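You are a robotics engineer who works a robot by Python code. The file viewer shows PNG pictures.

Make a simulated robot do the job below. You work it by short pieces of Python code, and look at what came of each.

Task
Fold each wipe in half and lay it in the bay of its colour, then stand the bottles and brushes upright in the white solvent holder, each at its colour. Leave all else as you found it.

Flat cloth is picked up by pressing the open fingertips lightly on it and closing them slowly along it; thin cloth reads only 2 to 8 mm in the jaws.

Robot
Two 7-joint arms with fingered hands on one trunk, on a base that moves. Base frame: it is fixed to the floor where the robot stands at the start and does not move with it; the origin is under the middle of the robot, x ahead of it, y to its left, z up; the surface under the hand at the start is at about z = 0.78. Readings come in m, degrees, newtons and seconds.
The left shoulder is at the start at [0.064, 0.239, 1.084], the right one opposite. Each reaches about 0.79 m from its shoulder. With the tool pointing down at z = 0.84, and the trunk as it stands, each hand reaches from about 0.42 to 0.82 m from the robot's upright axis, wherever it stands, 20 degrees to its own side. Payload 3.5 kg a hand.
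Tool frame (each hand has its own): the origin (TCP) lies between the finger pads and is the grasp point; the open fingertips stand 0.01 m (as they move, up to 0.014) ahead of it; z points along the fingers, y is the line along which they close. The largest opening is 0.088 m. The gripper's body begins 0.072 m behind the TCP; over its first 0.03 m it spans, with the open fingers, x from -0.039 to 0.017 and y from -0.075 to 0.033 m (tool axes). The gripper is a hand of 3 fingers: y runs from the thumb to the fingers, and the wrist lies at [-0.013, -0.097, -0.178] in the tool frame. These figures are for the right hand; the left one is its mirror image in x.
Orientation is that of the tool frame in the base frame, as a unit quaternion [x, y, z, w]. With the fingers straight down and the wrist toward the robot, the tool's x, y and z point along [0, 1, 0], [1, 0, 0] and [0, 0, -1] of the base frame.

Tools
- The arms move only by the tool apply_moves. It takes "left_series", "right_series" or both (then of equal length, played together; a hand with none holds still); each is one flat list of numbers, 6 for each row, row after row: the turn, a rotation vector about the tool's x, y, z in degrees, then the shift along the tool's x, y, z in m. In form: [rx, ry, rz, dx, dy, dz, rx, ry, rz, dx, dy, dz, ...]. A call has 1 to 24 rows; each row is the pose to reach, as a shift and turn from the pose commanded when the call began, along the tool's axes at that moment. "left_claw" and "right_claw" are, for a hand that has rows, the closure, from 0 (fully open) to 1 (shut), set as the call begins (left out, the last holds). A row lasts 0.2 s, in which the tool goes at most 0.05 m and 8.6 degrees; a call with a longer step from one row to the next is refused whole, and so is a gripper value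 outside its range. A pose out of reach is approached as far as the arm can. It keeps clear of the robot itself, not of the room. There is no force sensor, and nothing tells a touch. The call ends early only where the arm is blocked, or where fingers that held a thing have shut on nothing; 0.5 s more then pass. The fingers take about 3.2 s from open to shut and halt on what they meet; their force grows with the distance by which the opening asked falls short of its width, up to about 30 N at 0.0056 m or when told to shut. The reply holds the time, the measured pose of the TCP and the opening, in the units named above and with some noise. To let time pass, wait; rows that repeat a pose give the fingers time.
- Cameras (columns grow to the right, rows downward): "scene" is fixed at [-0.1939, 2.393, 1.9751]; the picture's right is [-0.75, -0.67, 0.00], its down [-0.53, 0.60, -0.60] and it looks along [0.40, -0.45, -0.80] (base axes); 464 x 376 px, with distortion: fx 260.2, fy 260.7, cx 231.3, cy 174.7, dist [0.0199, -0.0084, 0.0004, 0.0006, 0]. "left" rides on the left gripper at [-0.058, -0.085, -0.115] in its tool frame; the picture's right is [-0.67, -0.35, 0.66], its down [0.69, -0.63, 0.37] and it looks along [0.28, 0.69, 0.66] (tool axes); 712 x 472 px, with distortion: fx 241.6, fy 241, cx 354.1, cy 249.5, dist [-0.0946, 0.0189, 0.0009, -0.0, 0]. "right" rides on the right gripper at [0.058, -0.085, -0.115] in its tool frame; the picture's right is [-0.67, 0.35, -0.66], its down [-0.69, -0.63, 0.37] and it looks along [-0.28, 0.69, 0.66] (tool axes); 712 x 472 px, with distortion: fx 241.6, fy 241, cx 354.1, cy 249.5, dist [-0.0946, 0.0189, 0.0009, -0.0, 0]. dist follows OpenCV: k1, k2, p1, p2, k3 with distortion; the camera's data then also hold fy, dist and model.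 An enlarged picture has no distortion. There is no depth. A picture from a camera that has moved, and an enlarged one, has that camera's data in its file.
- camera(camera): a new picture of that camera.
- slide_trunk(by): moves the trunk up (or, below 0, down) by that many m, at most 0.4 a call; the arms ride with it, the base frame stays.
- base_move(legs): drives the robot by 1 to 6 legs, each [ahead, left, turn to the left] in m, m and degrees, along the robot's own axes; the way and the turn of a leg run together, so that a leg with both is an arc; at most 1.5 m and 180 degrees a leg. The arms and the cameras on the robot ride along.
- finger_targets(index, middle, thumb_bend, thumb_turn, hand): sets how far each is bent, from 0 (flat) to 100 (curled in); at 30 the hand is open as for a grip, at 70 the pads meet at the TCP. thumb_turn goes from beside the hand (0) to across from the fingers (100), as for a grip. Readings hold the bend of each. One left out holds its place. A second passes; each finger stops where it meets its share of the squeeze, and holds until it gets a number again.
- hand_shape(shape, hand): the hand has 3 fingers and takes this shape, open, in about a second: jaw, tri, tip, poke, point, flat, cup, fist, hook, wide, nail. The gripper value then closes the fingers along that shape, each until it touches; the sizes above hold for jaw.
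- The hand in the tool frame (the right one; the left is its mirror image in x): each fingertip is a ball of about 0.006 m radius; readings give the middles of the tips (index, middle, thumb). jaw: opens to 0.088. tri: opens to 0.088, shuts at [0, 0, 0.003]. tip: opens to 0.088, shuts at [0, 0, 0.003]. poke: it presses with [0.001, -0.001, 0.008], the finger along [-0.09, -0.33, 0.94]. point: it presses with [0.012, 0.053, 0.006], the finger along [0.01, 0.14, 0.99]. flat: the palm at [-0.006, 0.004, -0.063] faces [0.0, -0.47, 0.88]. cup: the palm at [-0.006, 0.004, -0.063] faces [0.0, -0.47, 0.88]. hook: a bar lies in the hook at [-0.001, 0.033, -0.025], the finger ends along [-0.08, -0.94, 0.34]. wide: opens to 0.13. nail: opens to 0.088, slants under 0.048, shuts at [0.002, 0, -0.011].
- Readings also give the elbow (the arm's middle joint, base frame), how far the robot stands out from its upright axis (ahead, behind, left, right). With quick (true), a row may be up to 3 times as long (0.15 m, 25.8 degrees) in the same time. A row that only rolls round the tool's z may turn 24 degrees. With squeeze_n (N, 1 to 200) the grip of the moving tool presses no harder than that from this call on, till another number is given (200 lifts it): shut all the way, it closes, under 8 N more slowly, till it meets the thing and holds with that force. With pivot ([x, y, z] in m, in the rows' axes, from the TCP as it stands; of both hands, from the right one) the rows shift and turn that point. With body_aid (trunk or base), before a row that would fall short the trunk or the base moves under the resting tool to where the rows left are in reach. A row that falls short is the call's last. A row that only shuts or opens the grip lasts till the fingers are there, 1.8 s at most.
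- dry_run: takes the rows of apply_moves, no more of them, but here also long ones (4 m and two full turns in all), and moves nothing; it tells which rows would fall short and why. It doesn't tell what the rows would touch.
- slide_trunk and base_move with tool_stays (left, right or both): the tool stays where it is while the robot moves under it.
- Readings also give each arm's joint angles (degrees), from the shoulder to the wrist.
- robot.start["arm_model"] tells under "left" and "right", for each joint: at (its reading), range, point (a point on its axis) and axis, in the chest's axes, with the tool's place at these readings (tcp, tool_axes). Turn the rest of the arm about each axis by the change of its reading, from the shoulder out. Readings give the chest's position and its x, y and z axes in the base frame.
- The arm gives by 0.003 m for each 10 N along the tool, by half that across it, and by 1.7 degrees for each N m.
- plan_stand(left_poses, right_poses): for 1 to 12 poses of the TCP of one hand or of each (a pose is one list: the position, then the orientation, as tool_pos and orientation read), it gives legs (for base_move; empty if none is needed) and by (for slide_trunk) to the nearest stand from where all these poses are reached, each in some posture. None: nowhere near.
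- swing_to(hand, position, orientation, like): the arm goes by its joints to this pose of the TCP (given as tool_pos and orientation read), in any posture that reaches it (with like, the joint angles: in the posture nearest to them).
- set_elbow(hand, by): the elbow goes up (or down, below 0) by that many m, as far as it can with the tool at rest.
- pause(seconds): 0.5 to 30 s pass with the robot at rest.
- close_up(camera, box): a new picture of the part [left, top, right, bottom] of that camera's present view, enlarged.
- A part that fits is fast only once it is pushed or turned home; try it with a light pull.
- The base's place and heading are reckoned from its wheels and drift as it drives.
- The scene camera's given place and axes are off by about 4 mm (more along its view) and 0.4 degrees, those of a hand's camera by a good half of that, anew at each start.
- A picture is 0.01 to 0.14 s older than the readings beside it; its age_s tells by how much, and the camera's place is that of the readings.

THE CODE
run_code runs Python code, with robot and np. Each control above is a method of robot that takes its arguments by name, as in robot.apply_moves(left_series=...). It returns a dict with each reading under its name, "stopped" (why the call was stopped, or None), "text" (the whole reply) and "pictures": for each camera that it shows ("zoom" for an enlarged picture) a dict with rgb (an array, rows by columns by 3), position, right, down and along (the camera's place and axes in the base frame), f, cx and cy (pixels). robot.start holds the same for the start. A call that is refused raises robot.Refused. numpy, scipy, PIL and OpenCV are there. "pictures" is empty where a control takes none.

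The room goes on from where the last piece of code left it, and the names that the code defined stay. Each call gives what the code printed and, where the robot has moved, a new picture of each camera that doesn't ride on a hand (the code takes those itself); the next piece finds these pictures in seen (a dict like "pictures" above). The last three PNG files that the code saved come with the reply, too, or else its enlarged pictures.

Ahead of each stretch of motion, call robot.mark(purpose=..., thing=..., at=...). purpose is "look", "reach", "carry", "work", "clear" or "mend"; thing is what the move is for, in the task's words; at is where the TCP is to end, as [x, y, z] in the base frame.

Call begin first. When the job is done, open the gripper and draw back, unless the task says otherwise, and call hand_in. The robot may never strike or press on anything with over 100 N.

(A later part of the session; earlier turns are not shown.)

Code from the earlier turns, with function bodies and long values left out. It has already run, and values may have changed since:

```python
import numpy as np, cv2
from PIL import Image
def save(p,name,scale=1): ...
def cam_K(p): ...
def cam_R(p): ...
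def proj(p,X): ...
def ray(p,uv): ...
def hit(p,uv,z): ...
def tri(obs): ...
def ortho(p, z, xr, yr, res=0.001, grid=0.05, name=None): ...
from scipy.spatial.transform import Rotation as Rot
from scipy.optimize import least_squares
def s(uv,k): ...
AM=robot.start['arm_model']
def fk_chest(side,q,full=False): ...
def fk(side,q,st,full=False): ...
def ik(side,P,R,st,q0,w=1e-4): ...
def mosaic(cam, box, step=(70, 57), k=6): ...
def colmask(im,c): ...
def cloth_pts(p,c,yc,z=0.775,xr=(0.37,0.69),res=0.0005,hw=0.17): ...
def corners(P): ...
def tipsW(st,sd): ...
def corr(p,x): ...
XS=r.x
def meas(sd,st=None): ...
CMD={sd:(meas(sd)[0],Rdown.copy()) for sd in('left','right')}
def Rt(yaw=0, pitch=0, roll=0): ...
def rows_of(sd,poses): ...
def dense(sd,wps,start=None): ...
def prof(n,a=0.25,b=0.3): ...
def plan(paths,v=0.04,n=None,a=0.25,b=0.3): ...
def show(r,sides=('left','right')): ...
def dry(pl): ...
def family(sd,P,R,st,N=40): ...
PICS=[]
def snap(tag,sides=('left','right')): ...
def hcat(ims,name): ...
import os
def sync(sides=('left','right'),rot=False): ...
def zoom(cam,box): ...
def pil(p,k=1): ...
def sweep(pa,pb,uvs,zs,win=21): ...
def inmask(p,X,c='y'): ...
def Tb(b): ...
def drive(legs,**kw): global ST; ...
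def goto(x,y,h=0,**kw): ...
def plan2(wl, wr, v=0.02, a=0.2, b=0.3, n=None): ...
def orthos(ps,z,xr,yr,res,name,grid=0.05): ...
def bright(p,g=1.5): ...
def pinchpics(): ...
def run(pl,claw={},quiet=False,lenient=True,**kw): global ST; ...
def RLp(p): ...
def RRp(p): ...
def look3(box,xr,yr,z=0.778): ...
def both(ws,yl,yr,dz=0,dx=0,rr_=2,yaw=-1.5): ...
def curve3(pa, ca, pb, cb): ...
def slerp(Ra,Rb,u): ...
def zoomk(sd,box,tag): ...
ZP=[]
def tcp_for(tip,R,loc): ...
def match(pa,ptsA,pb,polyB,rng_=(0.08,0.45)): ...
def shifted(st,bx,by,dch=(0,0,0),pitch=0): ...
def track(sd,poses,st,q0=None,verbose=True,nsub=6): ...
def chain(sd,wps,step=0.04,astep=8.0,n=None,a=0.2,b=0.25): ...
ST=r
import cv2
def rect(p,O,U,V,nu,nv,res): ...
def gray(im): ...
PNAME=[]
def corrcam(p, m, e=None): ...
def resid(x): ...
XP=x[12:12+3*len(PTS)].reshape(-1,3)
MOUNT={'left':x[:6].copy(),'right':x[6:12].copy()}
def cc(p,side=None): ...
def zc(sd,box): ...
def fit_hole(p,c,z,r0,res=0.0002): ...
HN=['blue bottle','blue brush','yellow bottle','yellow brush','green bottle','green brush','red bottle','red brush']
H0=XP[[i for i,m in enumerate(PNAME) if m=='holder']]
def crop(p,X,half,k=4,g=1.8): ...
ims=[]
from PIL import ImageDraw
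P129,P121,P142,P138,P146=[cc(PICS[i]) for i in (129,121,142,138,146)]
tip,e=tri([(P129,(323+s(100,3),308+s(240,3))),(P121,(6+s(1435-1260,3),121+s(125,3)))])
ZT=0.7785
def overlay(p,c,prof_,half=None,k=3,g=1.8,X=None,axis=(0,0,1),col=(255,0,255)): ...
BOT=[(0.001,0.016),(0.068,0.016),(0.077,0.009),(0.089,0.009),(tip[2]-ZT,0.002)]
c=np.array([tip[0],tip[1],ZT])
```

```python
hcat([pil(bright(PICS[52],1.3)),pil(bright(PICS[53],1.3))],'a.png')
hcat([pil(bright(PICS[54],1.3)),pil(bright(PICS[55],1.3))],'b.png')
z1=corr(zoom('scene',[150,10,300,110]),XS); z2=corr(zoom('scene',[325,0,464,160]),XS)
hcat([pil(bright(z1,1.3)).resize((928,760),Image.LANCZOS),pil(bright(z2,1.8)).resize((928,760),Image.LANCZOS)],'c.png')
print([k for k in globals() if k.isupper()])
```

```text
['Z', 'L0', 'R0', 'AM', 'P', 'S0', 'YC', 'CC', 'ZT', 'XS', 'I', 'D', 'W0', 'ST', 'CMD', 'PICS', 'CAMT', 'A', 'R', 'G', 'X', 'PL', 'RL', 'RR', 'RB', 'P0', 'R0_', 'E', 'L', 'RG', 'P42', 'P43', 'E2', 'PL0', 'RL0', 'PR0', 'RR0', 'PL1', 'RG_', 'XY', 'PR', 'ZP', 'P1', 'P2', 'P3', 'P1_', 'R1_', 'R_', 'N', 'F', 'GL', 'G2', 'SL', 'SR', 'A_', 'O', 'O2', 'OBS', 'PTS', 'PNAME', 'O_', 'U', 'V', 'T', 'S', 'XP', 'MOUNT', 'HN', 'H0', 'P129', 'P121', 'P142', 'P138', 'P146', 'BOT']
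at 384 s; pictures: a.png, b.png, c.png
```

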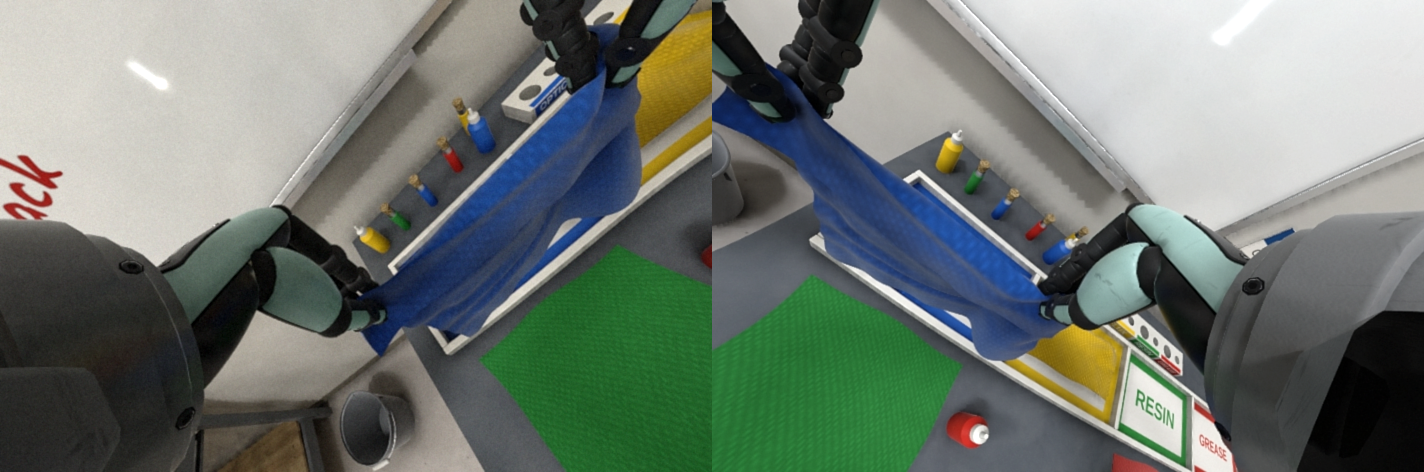

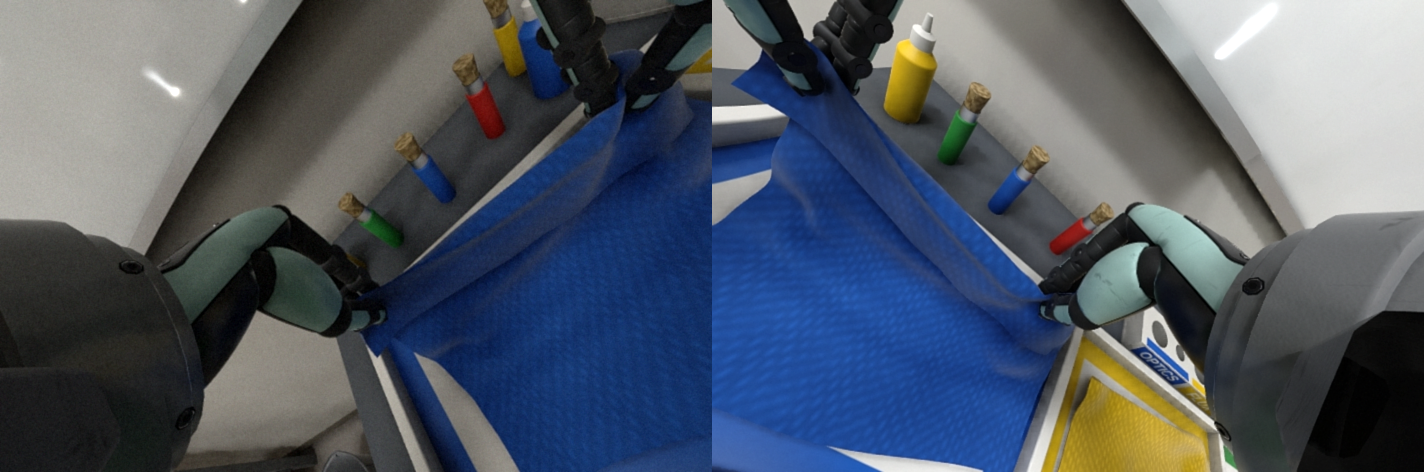

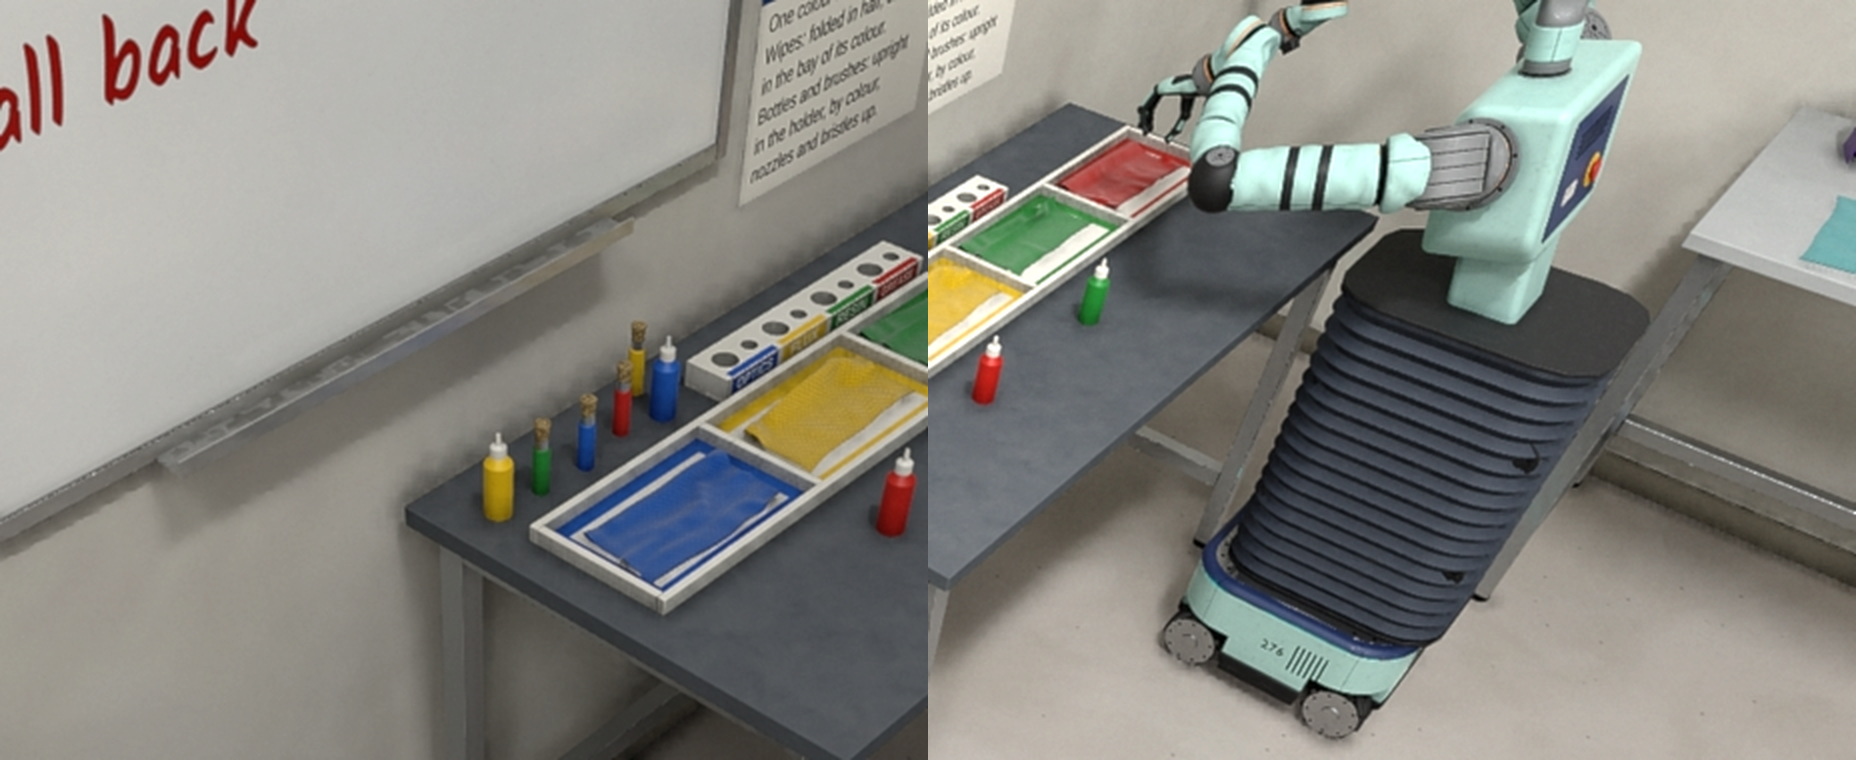

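```python
def onplane(p,uv,ax,val):
    v=ray(p,uv)[0];o=np.array(p['position']);return o+v*(val-o[ax])/v[ax]
def u2(x,y): return s((x-928,y),2)
b=np.array(ST['robot x, y, heading'])
for nm,uv in (('front wheel ground',(1183,665)),('rear wheel ground',(1325,738))): print(nm,(onplane(z2,u2(*uv),2,0.0)-[b[0],b[1],0]).round(3))
for w in (0.17,0.19,0.21):
    print('w',w)
    for nm,uv in (('plate left edge front',(1385,312)),('plate left edge rear',(1560,378)),('plate front-left corner',(1346,280)),('base top front',(1205,560))):
        print('  ',nm,(onplane(z2,u2(*uv),1,b[1]+w)-[b[0],b[1],0]).round(3))
for w in (0.05,0.07):
    for nm,uv in (('column front bottom',(1449,303)),('column rear bottom',(1512,323)),('column front top',(1455,255))): print(w,nm,(onplane(z2,u2(*uv),1,b[1]+w)-[b[0],b[1],0]).round(3))
for w in (0.11,0.13):
    for nm,uv in (('chest front bottom',(1424,245)),('chest rear bottom',(1530,262)),('chest front top',(1478,85))): print(w,nm,(onplane(z2,u2(*uv),1,b[1]+w)-[b[0],b[1],0]).round(3))
# items
P52,P53,P54,P55=[cc(PICS[i]) for i in (52,53,54,55)]
IT={'yellow bottle':[(P52,(356,227)),(P53,(960-712,131)),(P55,(930-712,15))],
    'green brush':[(P52,(386,208)),(P53,(985-712,164)),(P54,(347,200)),(P55,(980-712,89))],
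    'blue brush':[(P52,(414,179)),(P53,(1015-712,192)),(P54,(405,141)),(P55,(1039-712,152))],
    'red brush':[(P52,(444,142)),(P53,(1051-712,217)),(P54,(464,62)),(P55,(1106-712,208))],
    'blue bottle':[(P52,(471,110)),(P53,(1078-712,238))],'yellow brush':[(P52,(458,102)),(P53,(1084-712,230))]}
for k,v in IT.items(): X,e=tri(v); print(k,X.round(4),np.round(e,4))
print('tray right end',tri([(P52,(416,60)),(P53,(1121-712,189)),(z1,s((634,228),2))]))
print('tray left end',onplane(z1,s((178,468),2),2,1.0),onplane(z1,s((178,468),2),2,1.03))
print('board corner',tri([(cc(PICS[147]),(180,66)),(cc(PICS[162]),(980-712,129)),(cc(PICS[120]),(262,183))]))
```

```text
front wheel ground [0.147 0.203 0.   ]
rear wheel ground [-0.175  0.196 -0.   ]
w 0.17
   plate left edge front [0.097 0.17  0.833]
   plate left edge rear [-0.181  0.17   0.835]
   plate front-left corner [0.175 0.17  0.858]
   base top front [0.202 0.17  0.244]
w 0.19
   plate left edge front [0.094 0.19  0.843]
   plate left edge rear [-0.183  0.19   0.845]
   plate front-left corner [0.171 0.19  0.868]
   base top front [0.197 0.19  0.259]
w 0.21
   plate left edge front [0.09  0.21  0.854]
   plate left edge rear [-0.184  0.21   0.855]
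   plate front-left corner [0.167 0.21  0.879]
   base top front [0.193 0.21  0.275]
0.05 column front bottom [0.033 0.05  0.821]
0.05 column rear bottom [-0.068  0.05   0.826]
0.05 column front top [0.06  0.05  0.894]
0.07 column front bottom [0.03  0.07  0.831]
0.07 column rear bottom [-0.07   0.07   0.836]
0.07 column front top [0.057 0.07  0.903]
0.11 chest front bottom [0.1   0.11  0.921]
0.11 chest rear bottom [-0.053  0.11   0.949]
0.11 chest front top [0.131 0.11  1.15 ]
0.13 chest front bottom [0.096 0.13  0.93 ]
0.13 chest rear bottom [-0.055  0.13   0.958]
0.13 chest front top [0.127 0.13  1.158]
yellow bottle [0.9692 1.0692 0.8866] [0.0012 0.001  0.0007]
green brush [0.9554 0.9973 0.8756] [0.0029 0.0021 0.0006 0.001 ]
blue brush [0.9529 0.9213 0.8738] [0.0015 0.0024 0.0014 0.0014]
red brush [0.9658 0.8333 0.8747] [0.0049 0.0032 0.001  0.0026]
blue bottle [0.9585 0.7615 0.8859] [0.0042 0.0042]
yellow brush [1.0006 0.753  0.8837] [0.0009 0.0009]
tray right end (array([1.0293, 0.7697, 0.9991]), [0.005977568247471484, 0.00425514174301913, 0.0017975891056557724])
tray left end [1.0631 1.4848 1.    ] [1.0242 1.513  1.03  ]
board corner (array([1.0622, 0.5397, 0.9988]), [0.0037854592009896513, 0.0017316452444781738, 0.004855220691535134])
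at 384 s; pictures: none, as the robot has not moved
```

```python
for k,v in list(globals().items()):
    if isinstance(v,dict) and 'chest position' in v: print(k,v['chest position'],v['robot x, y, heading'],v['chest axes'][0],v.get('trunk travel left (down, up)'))
print([k for k in robot.start.keys()])
print(robot.start['text'][:1500])
print([m for m in dir(robot) if not m.startswith('_')])
```

```text
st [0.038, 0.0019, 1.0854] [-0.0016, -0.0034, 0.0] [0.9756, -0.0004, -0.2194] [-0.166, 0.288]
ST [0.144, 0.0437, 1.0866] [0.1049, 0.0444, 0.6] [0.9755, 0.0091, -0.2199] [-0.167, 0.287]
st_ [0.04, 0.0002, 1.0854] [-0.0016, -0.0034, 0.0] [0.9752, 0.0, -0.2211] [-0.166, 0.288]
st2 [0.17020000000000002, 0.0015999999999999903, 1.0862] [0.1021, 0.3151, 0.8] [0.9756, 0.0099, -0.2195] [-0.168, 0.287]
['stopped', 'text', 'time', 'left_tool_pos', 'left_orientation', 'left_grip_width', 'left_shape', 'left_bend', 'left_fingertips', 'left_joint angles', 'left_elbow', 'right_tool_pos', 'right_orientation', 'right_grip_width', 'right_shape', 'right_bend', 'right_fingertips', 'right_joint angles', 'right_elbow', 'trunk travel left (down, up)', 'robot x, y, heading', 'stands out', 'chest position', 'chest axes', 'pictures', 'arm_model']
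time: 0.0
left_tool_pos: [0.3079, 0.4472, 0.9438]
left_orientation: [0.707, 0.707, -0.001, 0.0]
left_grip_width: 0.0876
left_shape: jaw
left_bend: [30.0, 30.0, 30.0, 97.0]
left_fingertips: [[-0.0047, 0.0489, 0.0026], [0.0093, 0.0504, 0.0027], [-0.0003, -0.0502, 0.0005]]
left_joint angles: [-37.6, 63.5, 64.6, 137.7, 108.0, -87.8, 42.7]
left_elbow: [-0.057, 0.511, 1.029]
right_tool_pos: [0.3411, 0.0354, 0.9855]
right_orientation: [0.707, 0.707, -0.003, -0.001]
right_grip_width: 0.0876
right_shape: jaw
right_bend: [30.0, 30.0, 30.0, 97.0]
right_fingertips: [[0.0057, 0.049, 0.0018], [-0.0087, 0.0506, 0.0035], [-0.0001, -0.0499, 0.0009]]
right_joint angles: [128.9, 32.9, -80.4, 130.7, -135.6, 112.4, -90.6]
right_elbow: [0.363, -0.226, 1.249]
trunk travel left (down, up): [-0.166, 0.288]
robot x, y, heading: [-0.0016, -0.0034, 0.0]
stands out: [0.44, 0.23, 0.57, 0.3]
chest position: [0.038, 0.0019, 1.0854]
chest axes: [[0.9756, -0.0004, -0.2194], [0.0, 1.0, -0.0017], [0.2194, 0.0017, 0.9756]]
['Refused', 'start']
at 384 s; pictures: none, as the robot has not moved
```

```python
robot.mark(purpose='reach',thing='green bottle (bow the trunk for the holder)',at=CMD['right'][0].tolist())
ST_UP=dict(ST)
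r=robot.slide_trunk(by=-0.06,tool_stays='both'); ST=r; sync(rot=True); show(r)
print(r['chest position'],r['chest axes'],r['trunk travel left (down, up)'],r['stands out'])
z3=corr(zoom('scene',[325,0,464,160]),XS)
hcat([pil(bright(z2,2.2)).resize((928,760),Image.LANCZOS),pil(bright(z3,2.2)).resize((928,760),Image.LANCZOS)],'c.png')
```

```text
t 386.1 stopped: None base [0.1049, 0.0444, 0.6]
left [0.6994 0.121  0.9338] err [0. 0. 0.] [0. 0. 0.] w 0.0294 q [92.7, 45.5, -46.5, 108.4, 91.7, -124.3, 111.6] elb [0.51, 0.391, 0.997]
   tips [[-0.0039, 0.0193, 0.0038], [0.0092, 0.0187, 0.0028], [-0.0002, -0.0198, 0.0019]] [58.0, 58.0, 56.0, 100.0]
right [ 0.6836 -0.0982  0.9336] err [0. 0. 0.] [0. 0. 0.] w 0.0286 q [148.9, 66.6, -123.3, 116.2, -118.3, 59.5, -111.0] elb [0.421, -0.335, 1.216]
   tips [[0.0049, 0.0187, 0.0031], [-0.0081, 0.02, 0.0033], [-0.0001, -0.0192, 0.0017]] [59.0, 58.0, 57.0, 100.0]
[0.173, 0.044, 1.0166] [[0.9485, 0.0088, -0.3166], [-0.0093, 1.0, 0.0002], [0.3165, 0.0028, 0.9486]] [-0.107, 0.347] [0.64, 0.24, 0.41, 0.46]
at 386 s; pictures: scene, c.png
```

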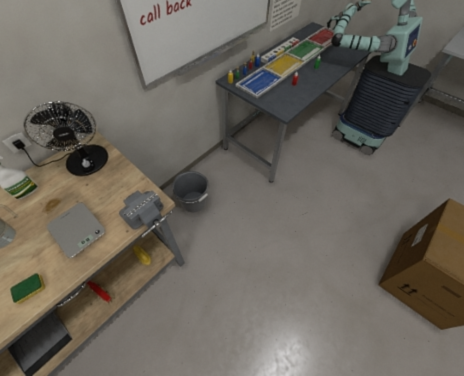

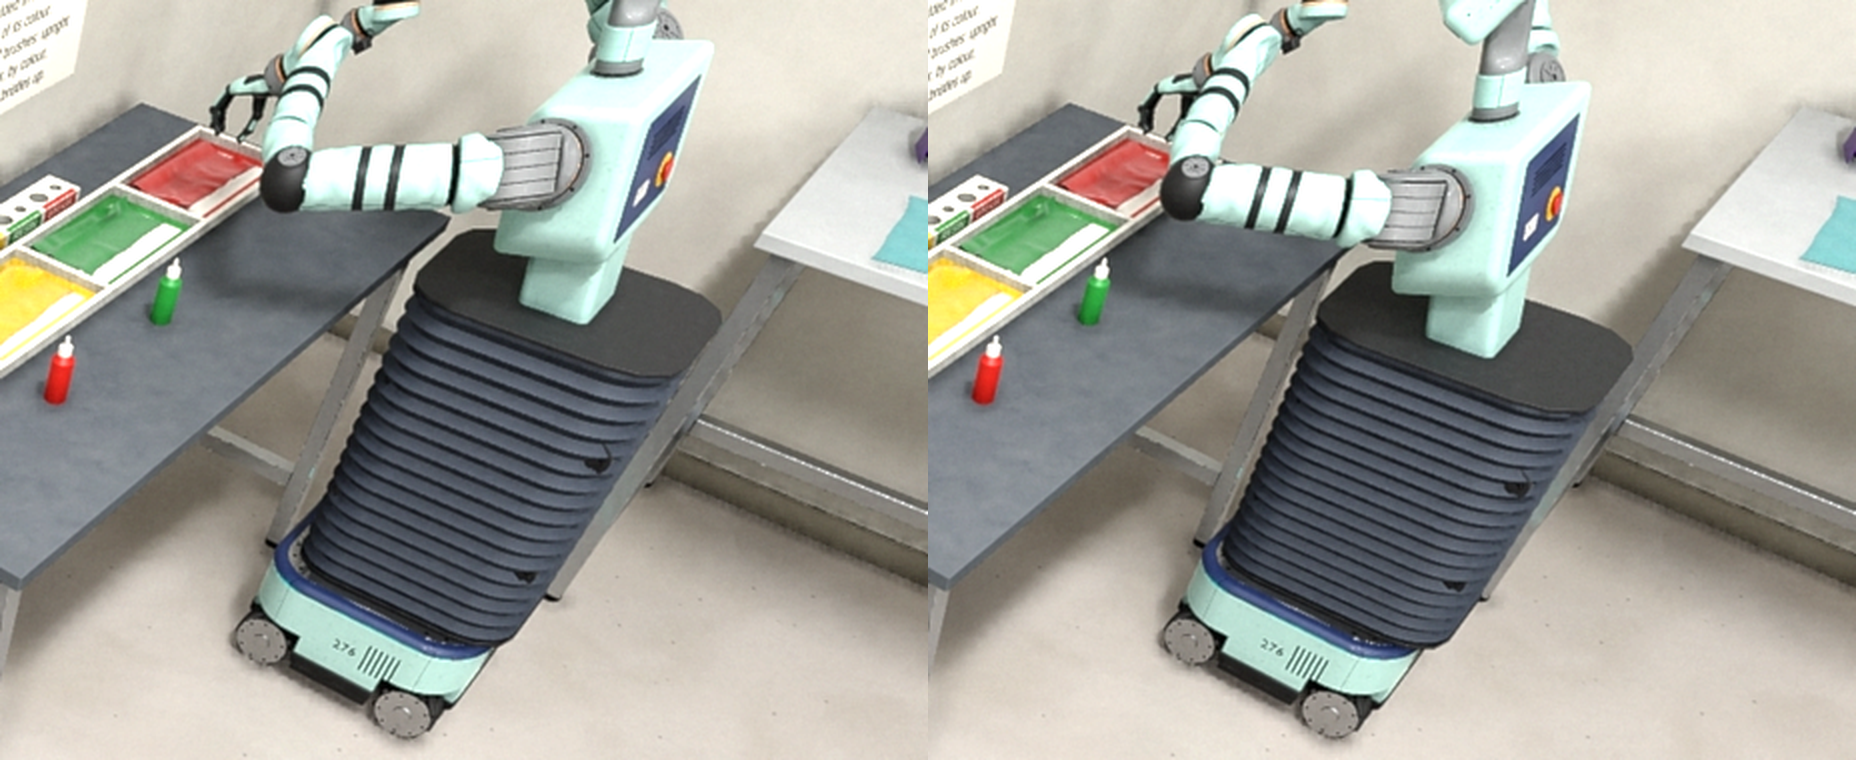

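```python
ims=[]
for i in (150,154,160):
    p=cc(PICS[i]); ortho(bright(p,3.0),0.845,(0.15,0.50),(0.0,0.62),0.001,0.05,'t.png'); ims.append(Image.open('t.png').copy())
hcat(ims,'a.png')
for zz,nm in ((z2,'up'),(z3,'-0.06')):
    ortho(bright(zz,2.5),0.845 if nm=='up' else 0.785,(-0.15,0.45),(-0.25,0.35),0.001,0.05,'t.png'); ims.append(Image.open('t.png').copy())
hcat(ims[3:],'b.png'); os.remove('t.png')
```

```text
at 386 s; pictures: a.png, b.png
```

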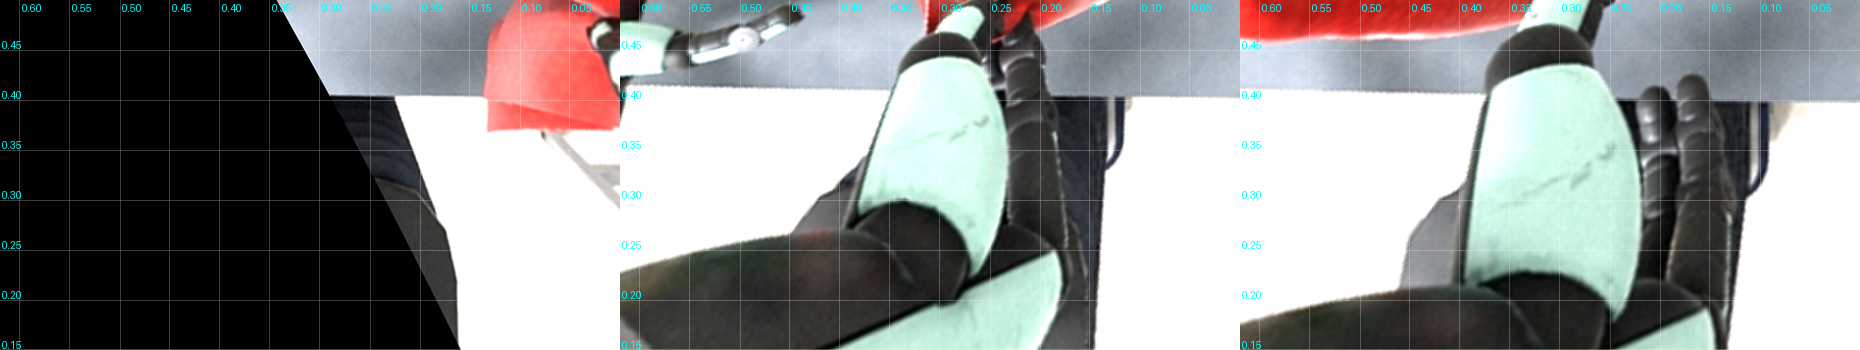

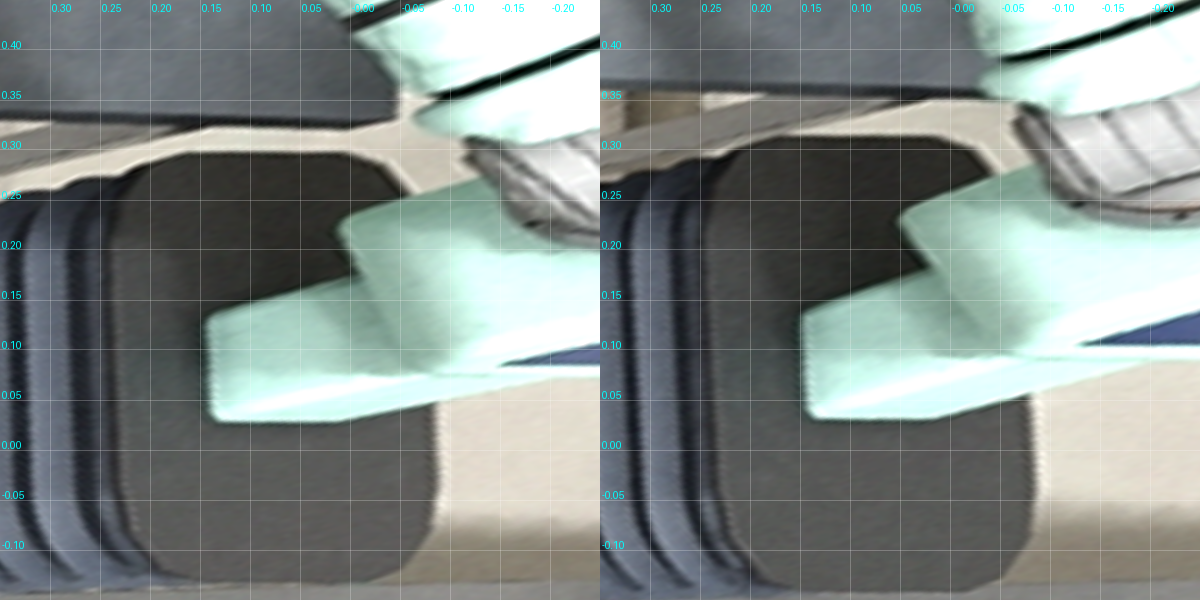

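```python
r=robot.slide_trunk(by=-0.07,tool_stays='both'); ST=r; sync(rot=True); show(r)
print(r['chest position'],r['chest axes'],r['trunk travel left (down, up)'],r['stands out'])
z4=corr(zoom('scene',[325,0,464,160]),XS)
ortho(bright(z4,2.5),0.70,(-0.15,0.45),(-0.25,0.35),0.001,0.05,'t.png'); im=Image.open('t.png').copy(); os.remove('t.png')
hcat([pil(bright(z4,2.2)).resize((928,760),Image.LANCZOS),im],'c.png')
```

```text
t 387.9 stopped: None base [0.1049, 0.0444, 0.6]
left [0.6992 0.1212 0.9338] err [0. 0. 0.] [0. 0. 0.] w 0.0294 q [114.0, 51.8, -46.8, 109.8, 112.7, -135.3, 122.1] elb [0.545, 0.39, 0.979]
   tips [[-0.0039, 0.0193, 0.0038], [0.0092, 0.0187, 0.0028], [-0.0002, -0.0198, 0.0019]] [58.0, 58.0, 56.0, 100.0]
right [ 0.6833 -0.0982  0.934 ] err [0. 0. 0.] [0. 0. 0.] w 0.0286 q [168.9, 73.5, -120.1, 117.1, -109.0, 73.3, -125.6] elb [0.417, -0.355, 1.145]
   tips [[0.0049, 0.0187, 0.0031], [-0.0081, 0.02, 0.0033], [-0.0001, -0.0192, 0.0017]] [59.0, 58.0, 57.0, 100.0]
[0.2108, 0.0443, 0.9322] [[0.8971, 0.0084, -0.4418], [-0.0092, 1.0, 0.0003], [0.4418, 0.0038, 0.8971]] [-0.037, 0.417] [0.64, 0.25, 0.41, 0.48]
at 388 s; pictures: scene, c.png
```

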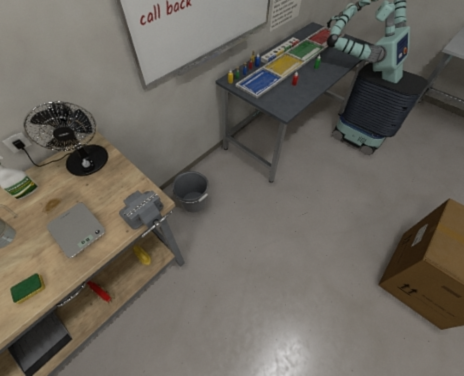

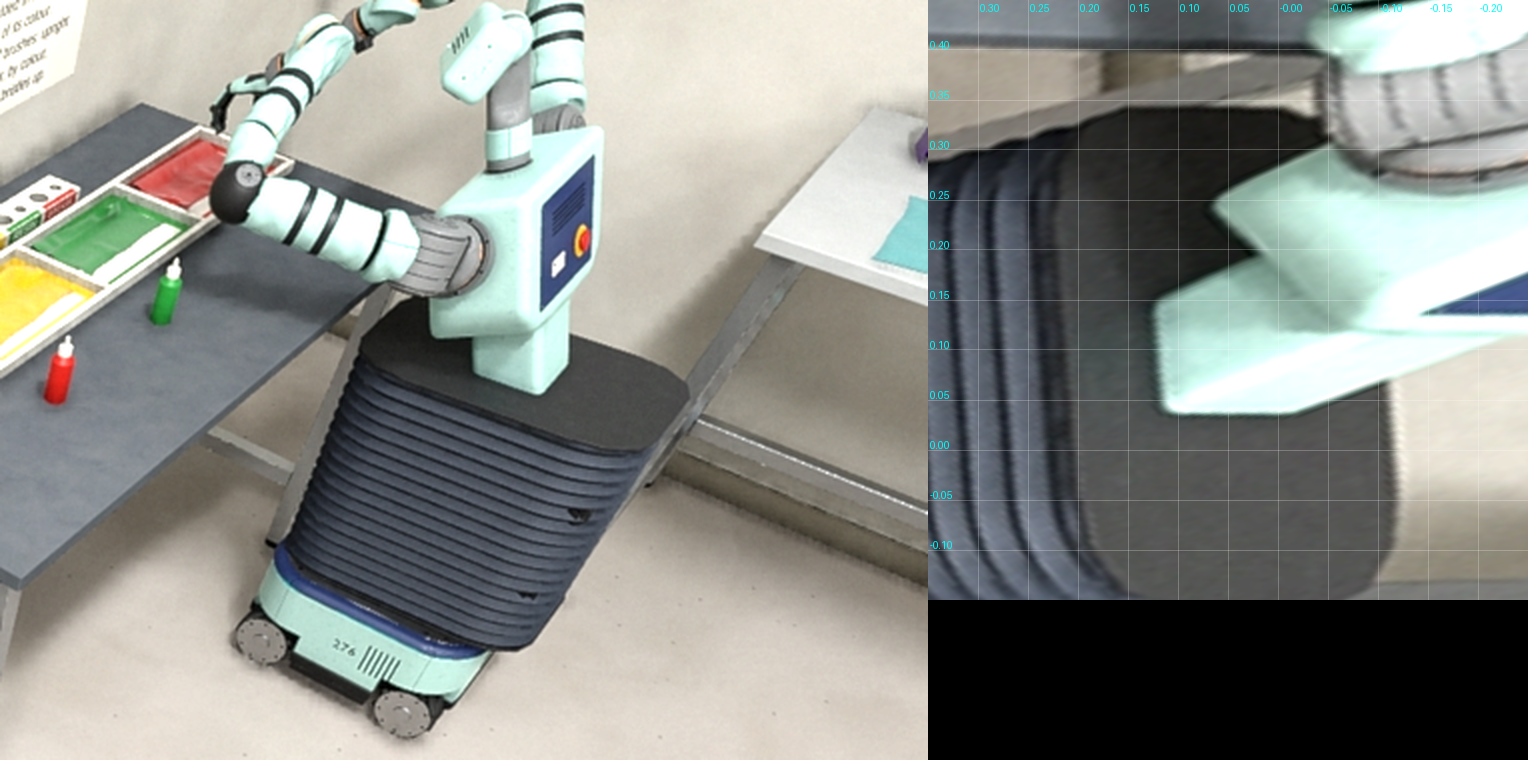

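```python
st2=shifted(ST,0.13,0.58); off=np.array([0.13-ST['robot x, y, heading'][0],0.58-ST['robot x, y, heading'][1],0])
for pt in (15,22):
    print('pitch',pt)
    track('right',[((0.584,0.47,0.93),Rt(0,pt,0)),((0.584,0.47,0.843),Rt(0,pt,0)),((0.75,0.45,0.91),Rt(0,pt,0)),((0.94,0.4345,0.89),Rt(0,pt,0)),((0.94,0.4345,0.845),Rt(0,pt,0)),((0.93,0.4345,0.92),Rt(0,pt,0)),
                   ((0.6,0.77,0.93),Rt(35,pt,0)),((0.598,0.77,0.843),Rt(35,pt,0)),((0.7,0.6,0.91),Rt(20,pt,0)),((0.9377,0.3244,0.89),Rt(0,pt,0)),((0.9377,0.3244,0.845),Rt(0,pt,0))],st2)
    track('left',[((0.95,0.76,0.92),Rt(0,pt,0)),((0.9585,0.7615,0.843),Rt(0,pt,0)),((0.944,0.654,0.89),Rt(-15,pt,0)),((0.953,0.921,0.84),Rt(0,pt,0)),((0.943,0.602,0.89),Rt(-15,pt,0))],st2)
```

```text
pitch 15
  right [0.584 0.47  0.93 ] [ 169.   73. -102.  143. -126.   97. -104.] e 0.0087 0.0087 elb [0.44 0.18 1.15]
  right [0.584 0.47  0.843] [ 169.   58. -119.  143. -131.   83.  -84.] e 0.0346 0.0346 elb [0.47 0.25 1.17]
  right [0.75 0.45 0.91] [ 165.   67. -124.  119. -129.   67. -106.] e 0.0 0.0177 elb [0.47 0.2  1.14]
  right [0.94  0.434 0.89 ] [ 142.   51. -117.   69. -110.   49. -133.] e 0.0 0.0 elb [0.56 0.27 1.08]
  right [0.94  0.434 0.845] [ 138.   50. -118.   72. -116.   46. -124.] e 0.0 0.0 elb [0.57 0.27 1.06]
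  right [0.93  0.434 0.92 ] [ 145.   52. -116.   70. -108.   52. -136.] e 0.0 0.0 elb [0.55 0.27 1.09]
  right [0.6  0.77 0.93] [ 162.   29.  -96.  104. -120.   64. -107.] e 0.0 0.0 elb [0.5  0.4  1.16]
  right [0.598 0.77  0.843] [ 154.   24.  -99.  109. -138.   67.  -94.] e 0.0 0.0 elb [0.53 0.43 1.12]
  right [0.7  0.6  0.91] [ 156.   53. -105.  117. -129.   66. -108.] e 0.0 0.0 elb [0.51 0.27 1.14]
  right [0.938 0.324 0.89 ] [ 136.   65. -110.   72. -109.   48. -146.] e 0.0 0.0 elb [0.53 0.2  1.05]
  right [0.938 0.324 0.845] [ 132.   65. -111.   74. -115.   43. -138.] e 0.0 0.0 elb [0.54 0.19 1.04]
  left [0.95 0.76 0.92] [107.  44. -37.  62.  68. -89.  57.] e 0.0 0.0 elb [0.59 0.9  0.94]
  left [0.958 0.762 0.843] [ 99.  43. -39.  64.  62. -80.  58.] e 0.0 0.0 elb [0.58 0.91 0.9 ]
  left [0.944 0.654 0.89 ] [108.  36. -42.  59.  71. -79.  48.] e 0.0 0.0 elb [0.59 0.86 0.93]
  left [0.953 0.921 0.84 ] [ 91.  57. -31.  60.  72. -72.  36.] e 0.0 0.0 elb [0.55 0.98 0.89]
  left [0.943 0.602 0.89 ] [111.  28. -41.  54.  66. -79.  50.] e 0.0 0.0 elb [0.6  0.81 0.93]
pitch 22
  right [0.584 0.47  0.93 ] [ 169.   69. -101.  143. -131.  101. -102.] e 0.0238 0.0238 elb [0.45 0.2  1.16]
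  right [0.584 0.47  0.843] [ 169.   52. -119.  143. -137.   90.  -79.] e 0.0476 0.0476 elb [0.47 0.28 1.18]
  right [0.75 0.45 0.91] [ 166.   67. -127.  124. -142.   68.  -96.] e 0.0 0.0316 elb [0.47 0.2  1.15]
  right [0.94  0.434 0.89 ] [ 145.   52. -122.   76. -123.   44. -114.] e 0.0 0.0 elb [0.55 0.27 1.08]
  right [0.94  0.434 0.845] [ 140.   51. -123.   78. -132.   42. -105.] e 0.0 0.0 elb [0.56 0.27 1.07]
  right [0.93  0.434 0.92 ] [ 148.   53. -122.   78. -120.   46. -118.] e 0.0 0.0 elb [0.54 0.26 1.1 ]
  right [0.6  0.77 0.93] [ 165.   29.  -99.  109. -131.   63.  -95.] e 0.0 0.0 elb [0.49 0.4  1.17]
  right [0.598 0.77  0.843] [ 156.   23. -102.  114. -149.   69.  -84.] e 0.0 0.0 elb [0.52 0.43 1.12]
  right [0.7  0.6  0.91] [ 159.   53. -109.  122. -141.   66.  -96.] e 0.0 0.0 elb [0.51 0.27 1.15]
  right [0.938 0.324 0.89 ] [ 139.   68. -115.   79. -122.   40. -128.] e 0.0 0.0 elb [0.52 0.19 1.06]
  right [0.938 0.324 0.845] [ 134.   67. -116.   81. -131.   37. -118.] e 0.0 0.0 elb [0.53 0.19 1.04]
  left [0.95 0.76 0.92] [103.  47. -38.  70.  62. -83.  61.] e 0.0 0.0 elb [0.58 0.92 0.92]
  left [0.958 0.762 0.843] [ 95.  46. -40.  71.  54. -74.  62.] e 0.0 0.0 elb [0.57 0.92 0.88]
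  left [0.944 0.654 0.89 ] [104.  39. -43.  68.  63. -73.  52.] e 0.0 0.0 elb [0.59 0.88 0.91]
  left [0.953 0.921 0.84 ] [ 86.  60. -31.  68.  66. -63.  39.] e 0.0 0.0 elb [0.53 1.   0.88]
  left [0.943 0.602 0.89 ] [106.  31. -41.  63.  58. -75.  54.] e 0.0 0.0 elb [0.6  0.83 0.91]
at 388 s; pictures: none, as the robot has not moved
```

```python
import inspect
print(ST['text'])
p=robot.camera(camera='scene')['pictures']['scene']; save(p,'sc.png',2)
o=snap('pre_bottles')
save(o['left'],'l.png',1.5); save(o['right'],'r.png',1.5)
```

```text
time: 387.9
left_tool_pos: [0.6992, 0.1212, 0.9338]
left_orientation: [0.707, 0.706, 0.033, 0.033]
left_grip_width: 0.0294
left_shape: jaw
left_bend: [58.0, 58.0, 56.0, 100.0]
left_fingertips: [[-0.0039, 0.0193, 0.0038], [0.0092, 0.0187, 0.0028], [-0.0002, -0.0198, 0.0019]]
left_joint angles: [114.0, 51.8, -46.8, 109.8, 112.7, -135.3, 122.1]
left_elbow: [0.545, 0.39, 0.979]
right_tool_pos: [0.6833, -0.0982, 0.934]
right_orientation: [0.706, 0.708, 0.026, 0.004]
right_grip_width: 0.0286
right_shape: jaw
right_bend: [59.0, 58.0, 57.0, 100.0]
right_fingertips: [[0.0049, 0.0187, 0.0031], [-0.0081, 0.02, 0.0033], [-0.0001, -0.0192, 0.0017]]
right_joint angles: [168.9, 73.5, -120.1, 117.1, -109.0, 73.3, -125.6]
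right_elbow: [0.417, -0.355, 1.145]
trunk travel left (down, up): [-0.037, 0.417]
robot x, y, heading: [0.1049, 0.0444, 0.6]
stands out: [0.64, 0.25, 0.41, 0.48]
chest position: [0.2108, 0.0443, 0.9322]
chest axes: [[0.8971, 0.0084, -0.4418], [-0.0092, 1.0, 0.0003], [0.4418, 0.0038, 0.8971]]
at 388 s; pictures: sc.png, l.png, r.png
```

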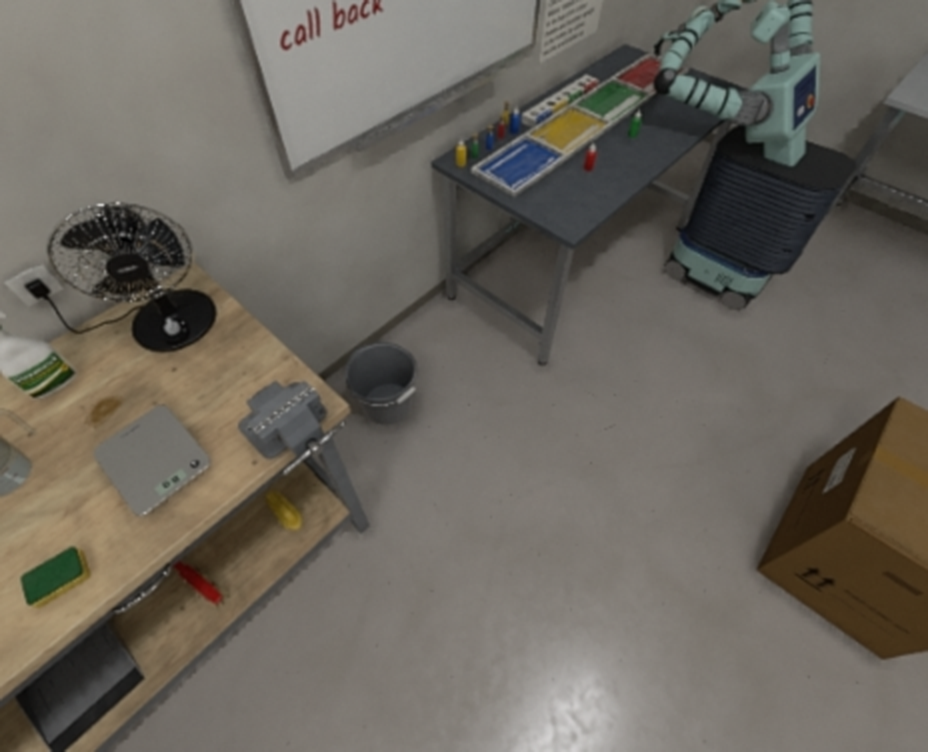

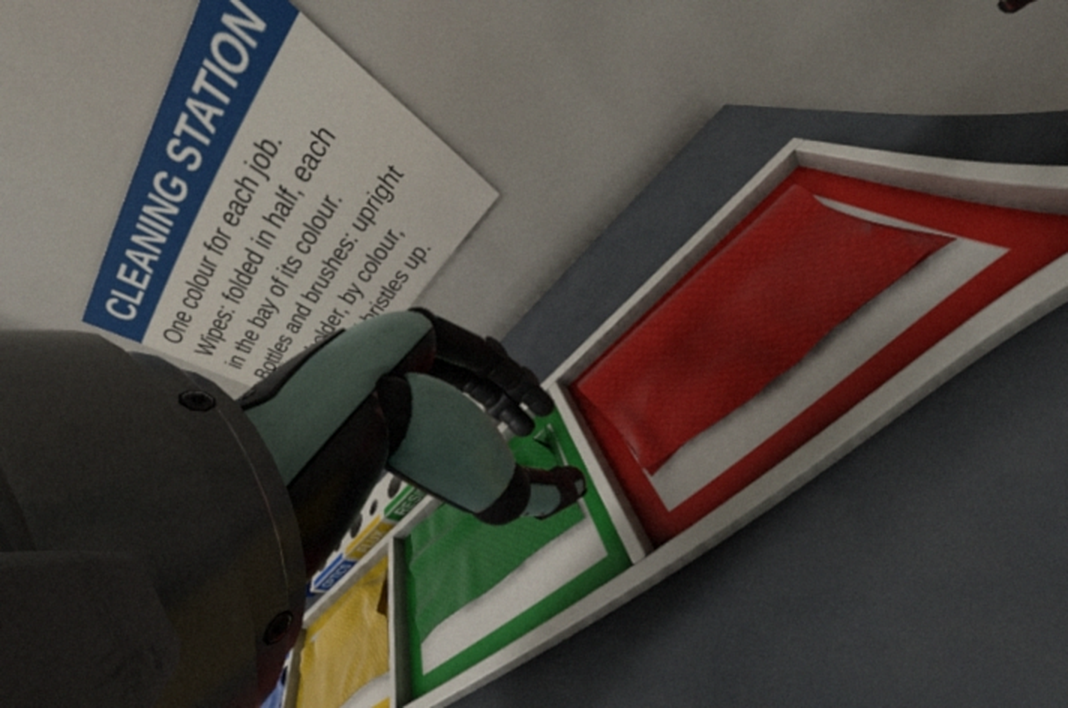

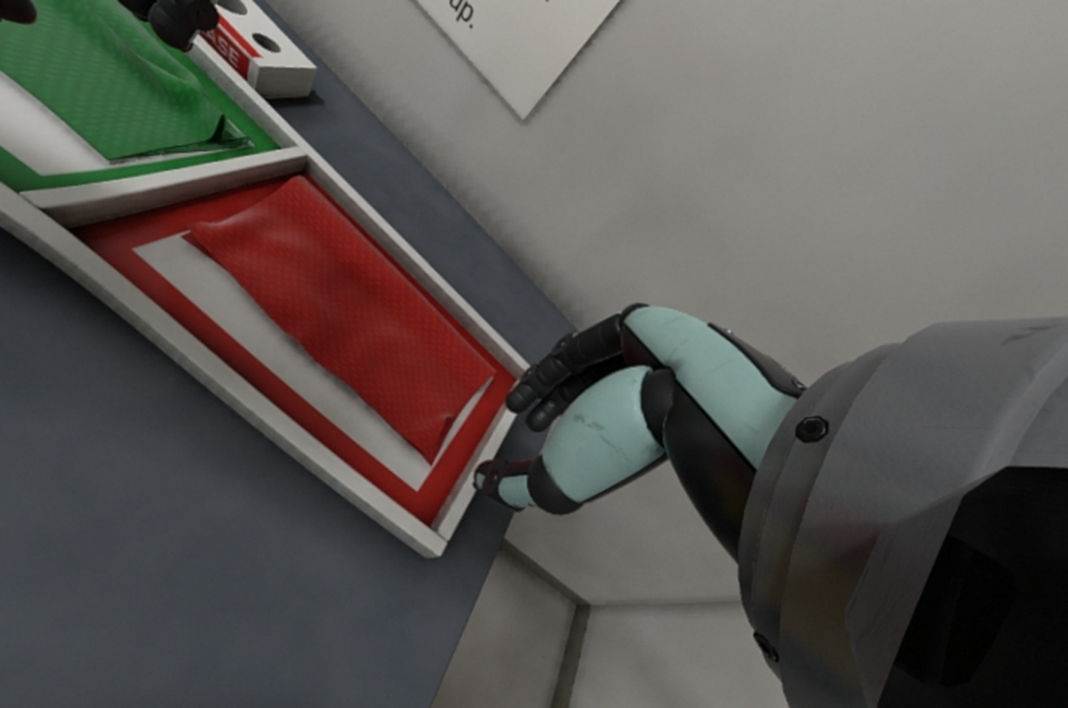

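```python
print(np.array(AM['left']['range']).tolist(), np.array(AM['right']['range']).tolist())
for bx,by in ((0.105,0.27),(0.12,0.27)):
  for pt in (0,6):
    print('base',bx,by,'pitch',pt)
    st=shifted(ST,bx,by); d=np.array([bx-0.1049,by-0.0444,0])
    q=track('left',[([0.584,0.47,0.92],Rt(0,pt)),([0.584,0.47,0.843],Rt(0,pt)),([0.60,0.47,0.89],Rt(0,pt)),([0.94,0.4345,0.895],Rt(0,pt)),([0.94,0.4345,0.845],Rt(0,pt))],st)
```

```text
[[-66.0, 170.0], [-23.0, 147.0], [-147.0, 147.0], [2.0, 144.0], [-164.0, 164.0], [-164.0, 164.0], [-172.0, 172.0]] [[-66.0, 170.0], [-23.0, 147.0], [-147.0, 147.0], [2.0, 144.0], [-164.0, 164.0], [-164.0, 164.0], [-172.0, 172.0]]
base 0.105 0.27 pitch 0
  left [0.584 0.47  0.92 ] [ 101.   83.  -31.  136.  133. -129.  121.] e 0.0 0.0 elb [0.44 0.74 0.99]
  left [0.584 0.47  0.843] [  83.   79.  -26.  143.  118. -126.  121.] e 0.0 0.0 elb [0.44 0.75 0.93]
  left [0.6  0.47 0.89] [  92.   78.  -27.  136.  127. -131.  121.] e 0.0 0.0 elb [0.45 0.74 0.95]
  left [0.94  0.434 0.895] [127.  28. -67.  11.  99. -80.  34.] e 0.0007 0.0007 elb [0.56 0.47 1.01]
  left [0.94  0.434 0.845] [124.  21.  -4.   3.  36. -76.  27.] e 0.0049 0.0049 elb [0.56 0.47 1.  ]
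base 0.105 0.27 pitch 6
  left [0.584 0.47  0.92 ] [  97.   82.  -26.  140.  128. -130.  123.] e 0.0 0.0 elb [0.44 0.75 0.98]
  left [0.584 0.47  0.843] [  73.   61.  -11.  143.  135. -163.  142.] e 0.0114 0.0114 elb [0.47 0.71 0.85]
  left [0.6  0.47 0.89] [  82.   64.  -12.  140.  141. -163.  142.] e 0.0 0.0077 elb [0.48 0.71 0.89]
  left [0.94  0.434 0.895] [111.  29. -20.  40.  57. -93.  45.] e 0.0 0.0 elb [0.57 0.52 0.94]
  left [0.94  0.434 0.845] [104.  30. -21.  46.  55. -90.  47.] e 0.0 0.0 elb [0.57 0.53 0.9 ]
base 0.12 0.27 pitch 0
  left [0.584 0.47  0.92 ] [ 103.   85.  -32.  138.  135. -127.  122.] e 0.0 0.0 elb [0.45 0.75 1.  ]
  left [0.584 0.47  0.843] [  75.   64.  -12.  143.  144. -163.  146.] e 0.0066 0.0066 elb [0.49 0.72 0.86]
  left [0.6  0.47 0.89] [  85.   67.  -13.  138.  149. -163.  146.] e 0.0 0.0027 elb [0.5  0.72 0.9 ]
  left [0.94  0.434 0.895] [114.  29. -21.  35.  62. -99.  46.] e 0.0 0.0 elb [0.59 0.51 0.96]
  left [0.94  0.434 0.845] [106.  30. -22.  43.  61. -97.  48.] e 0.0 0.0 elb [0.59 0.52 0.92]
base 0.12 0.27 pitch 6
  left [0.584 0.47  0.92 ] [  99.   84.  -26.  142.  130. -129.  125.] e 0.0 0.0 elb [0.45 0.75 0.98]
  left [0.584 0.47  0.843] [  74.   63.  -11.  143.  140. -163.  144.] e 0.0214 0.0214 elb [0.49 0.72 0.86]
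  left [0.6  0.47 0.89] [  82.   66.  -11.  143.  144. -163.  146.] e 0.0 0.0175 elb [0.49 0.72 0.89]
  left [0.94  0.434 0.895] [ 107.   30.  -17.   49.   58. -100.   50.] e 0.0 0.0 elb [0.59 0.53 0.92]
  left [0.94  0.434 0.845] [100.  30. -18.  54.  56. -96.  51.] e 0.0 0.0 elb [0.58 0.54 0.89]
at 388 s; pictures: none, as the robot has not moved
```

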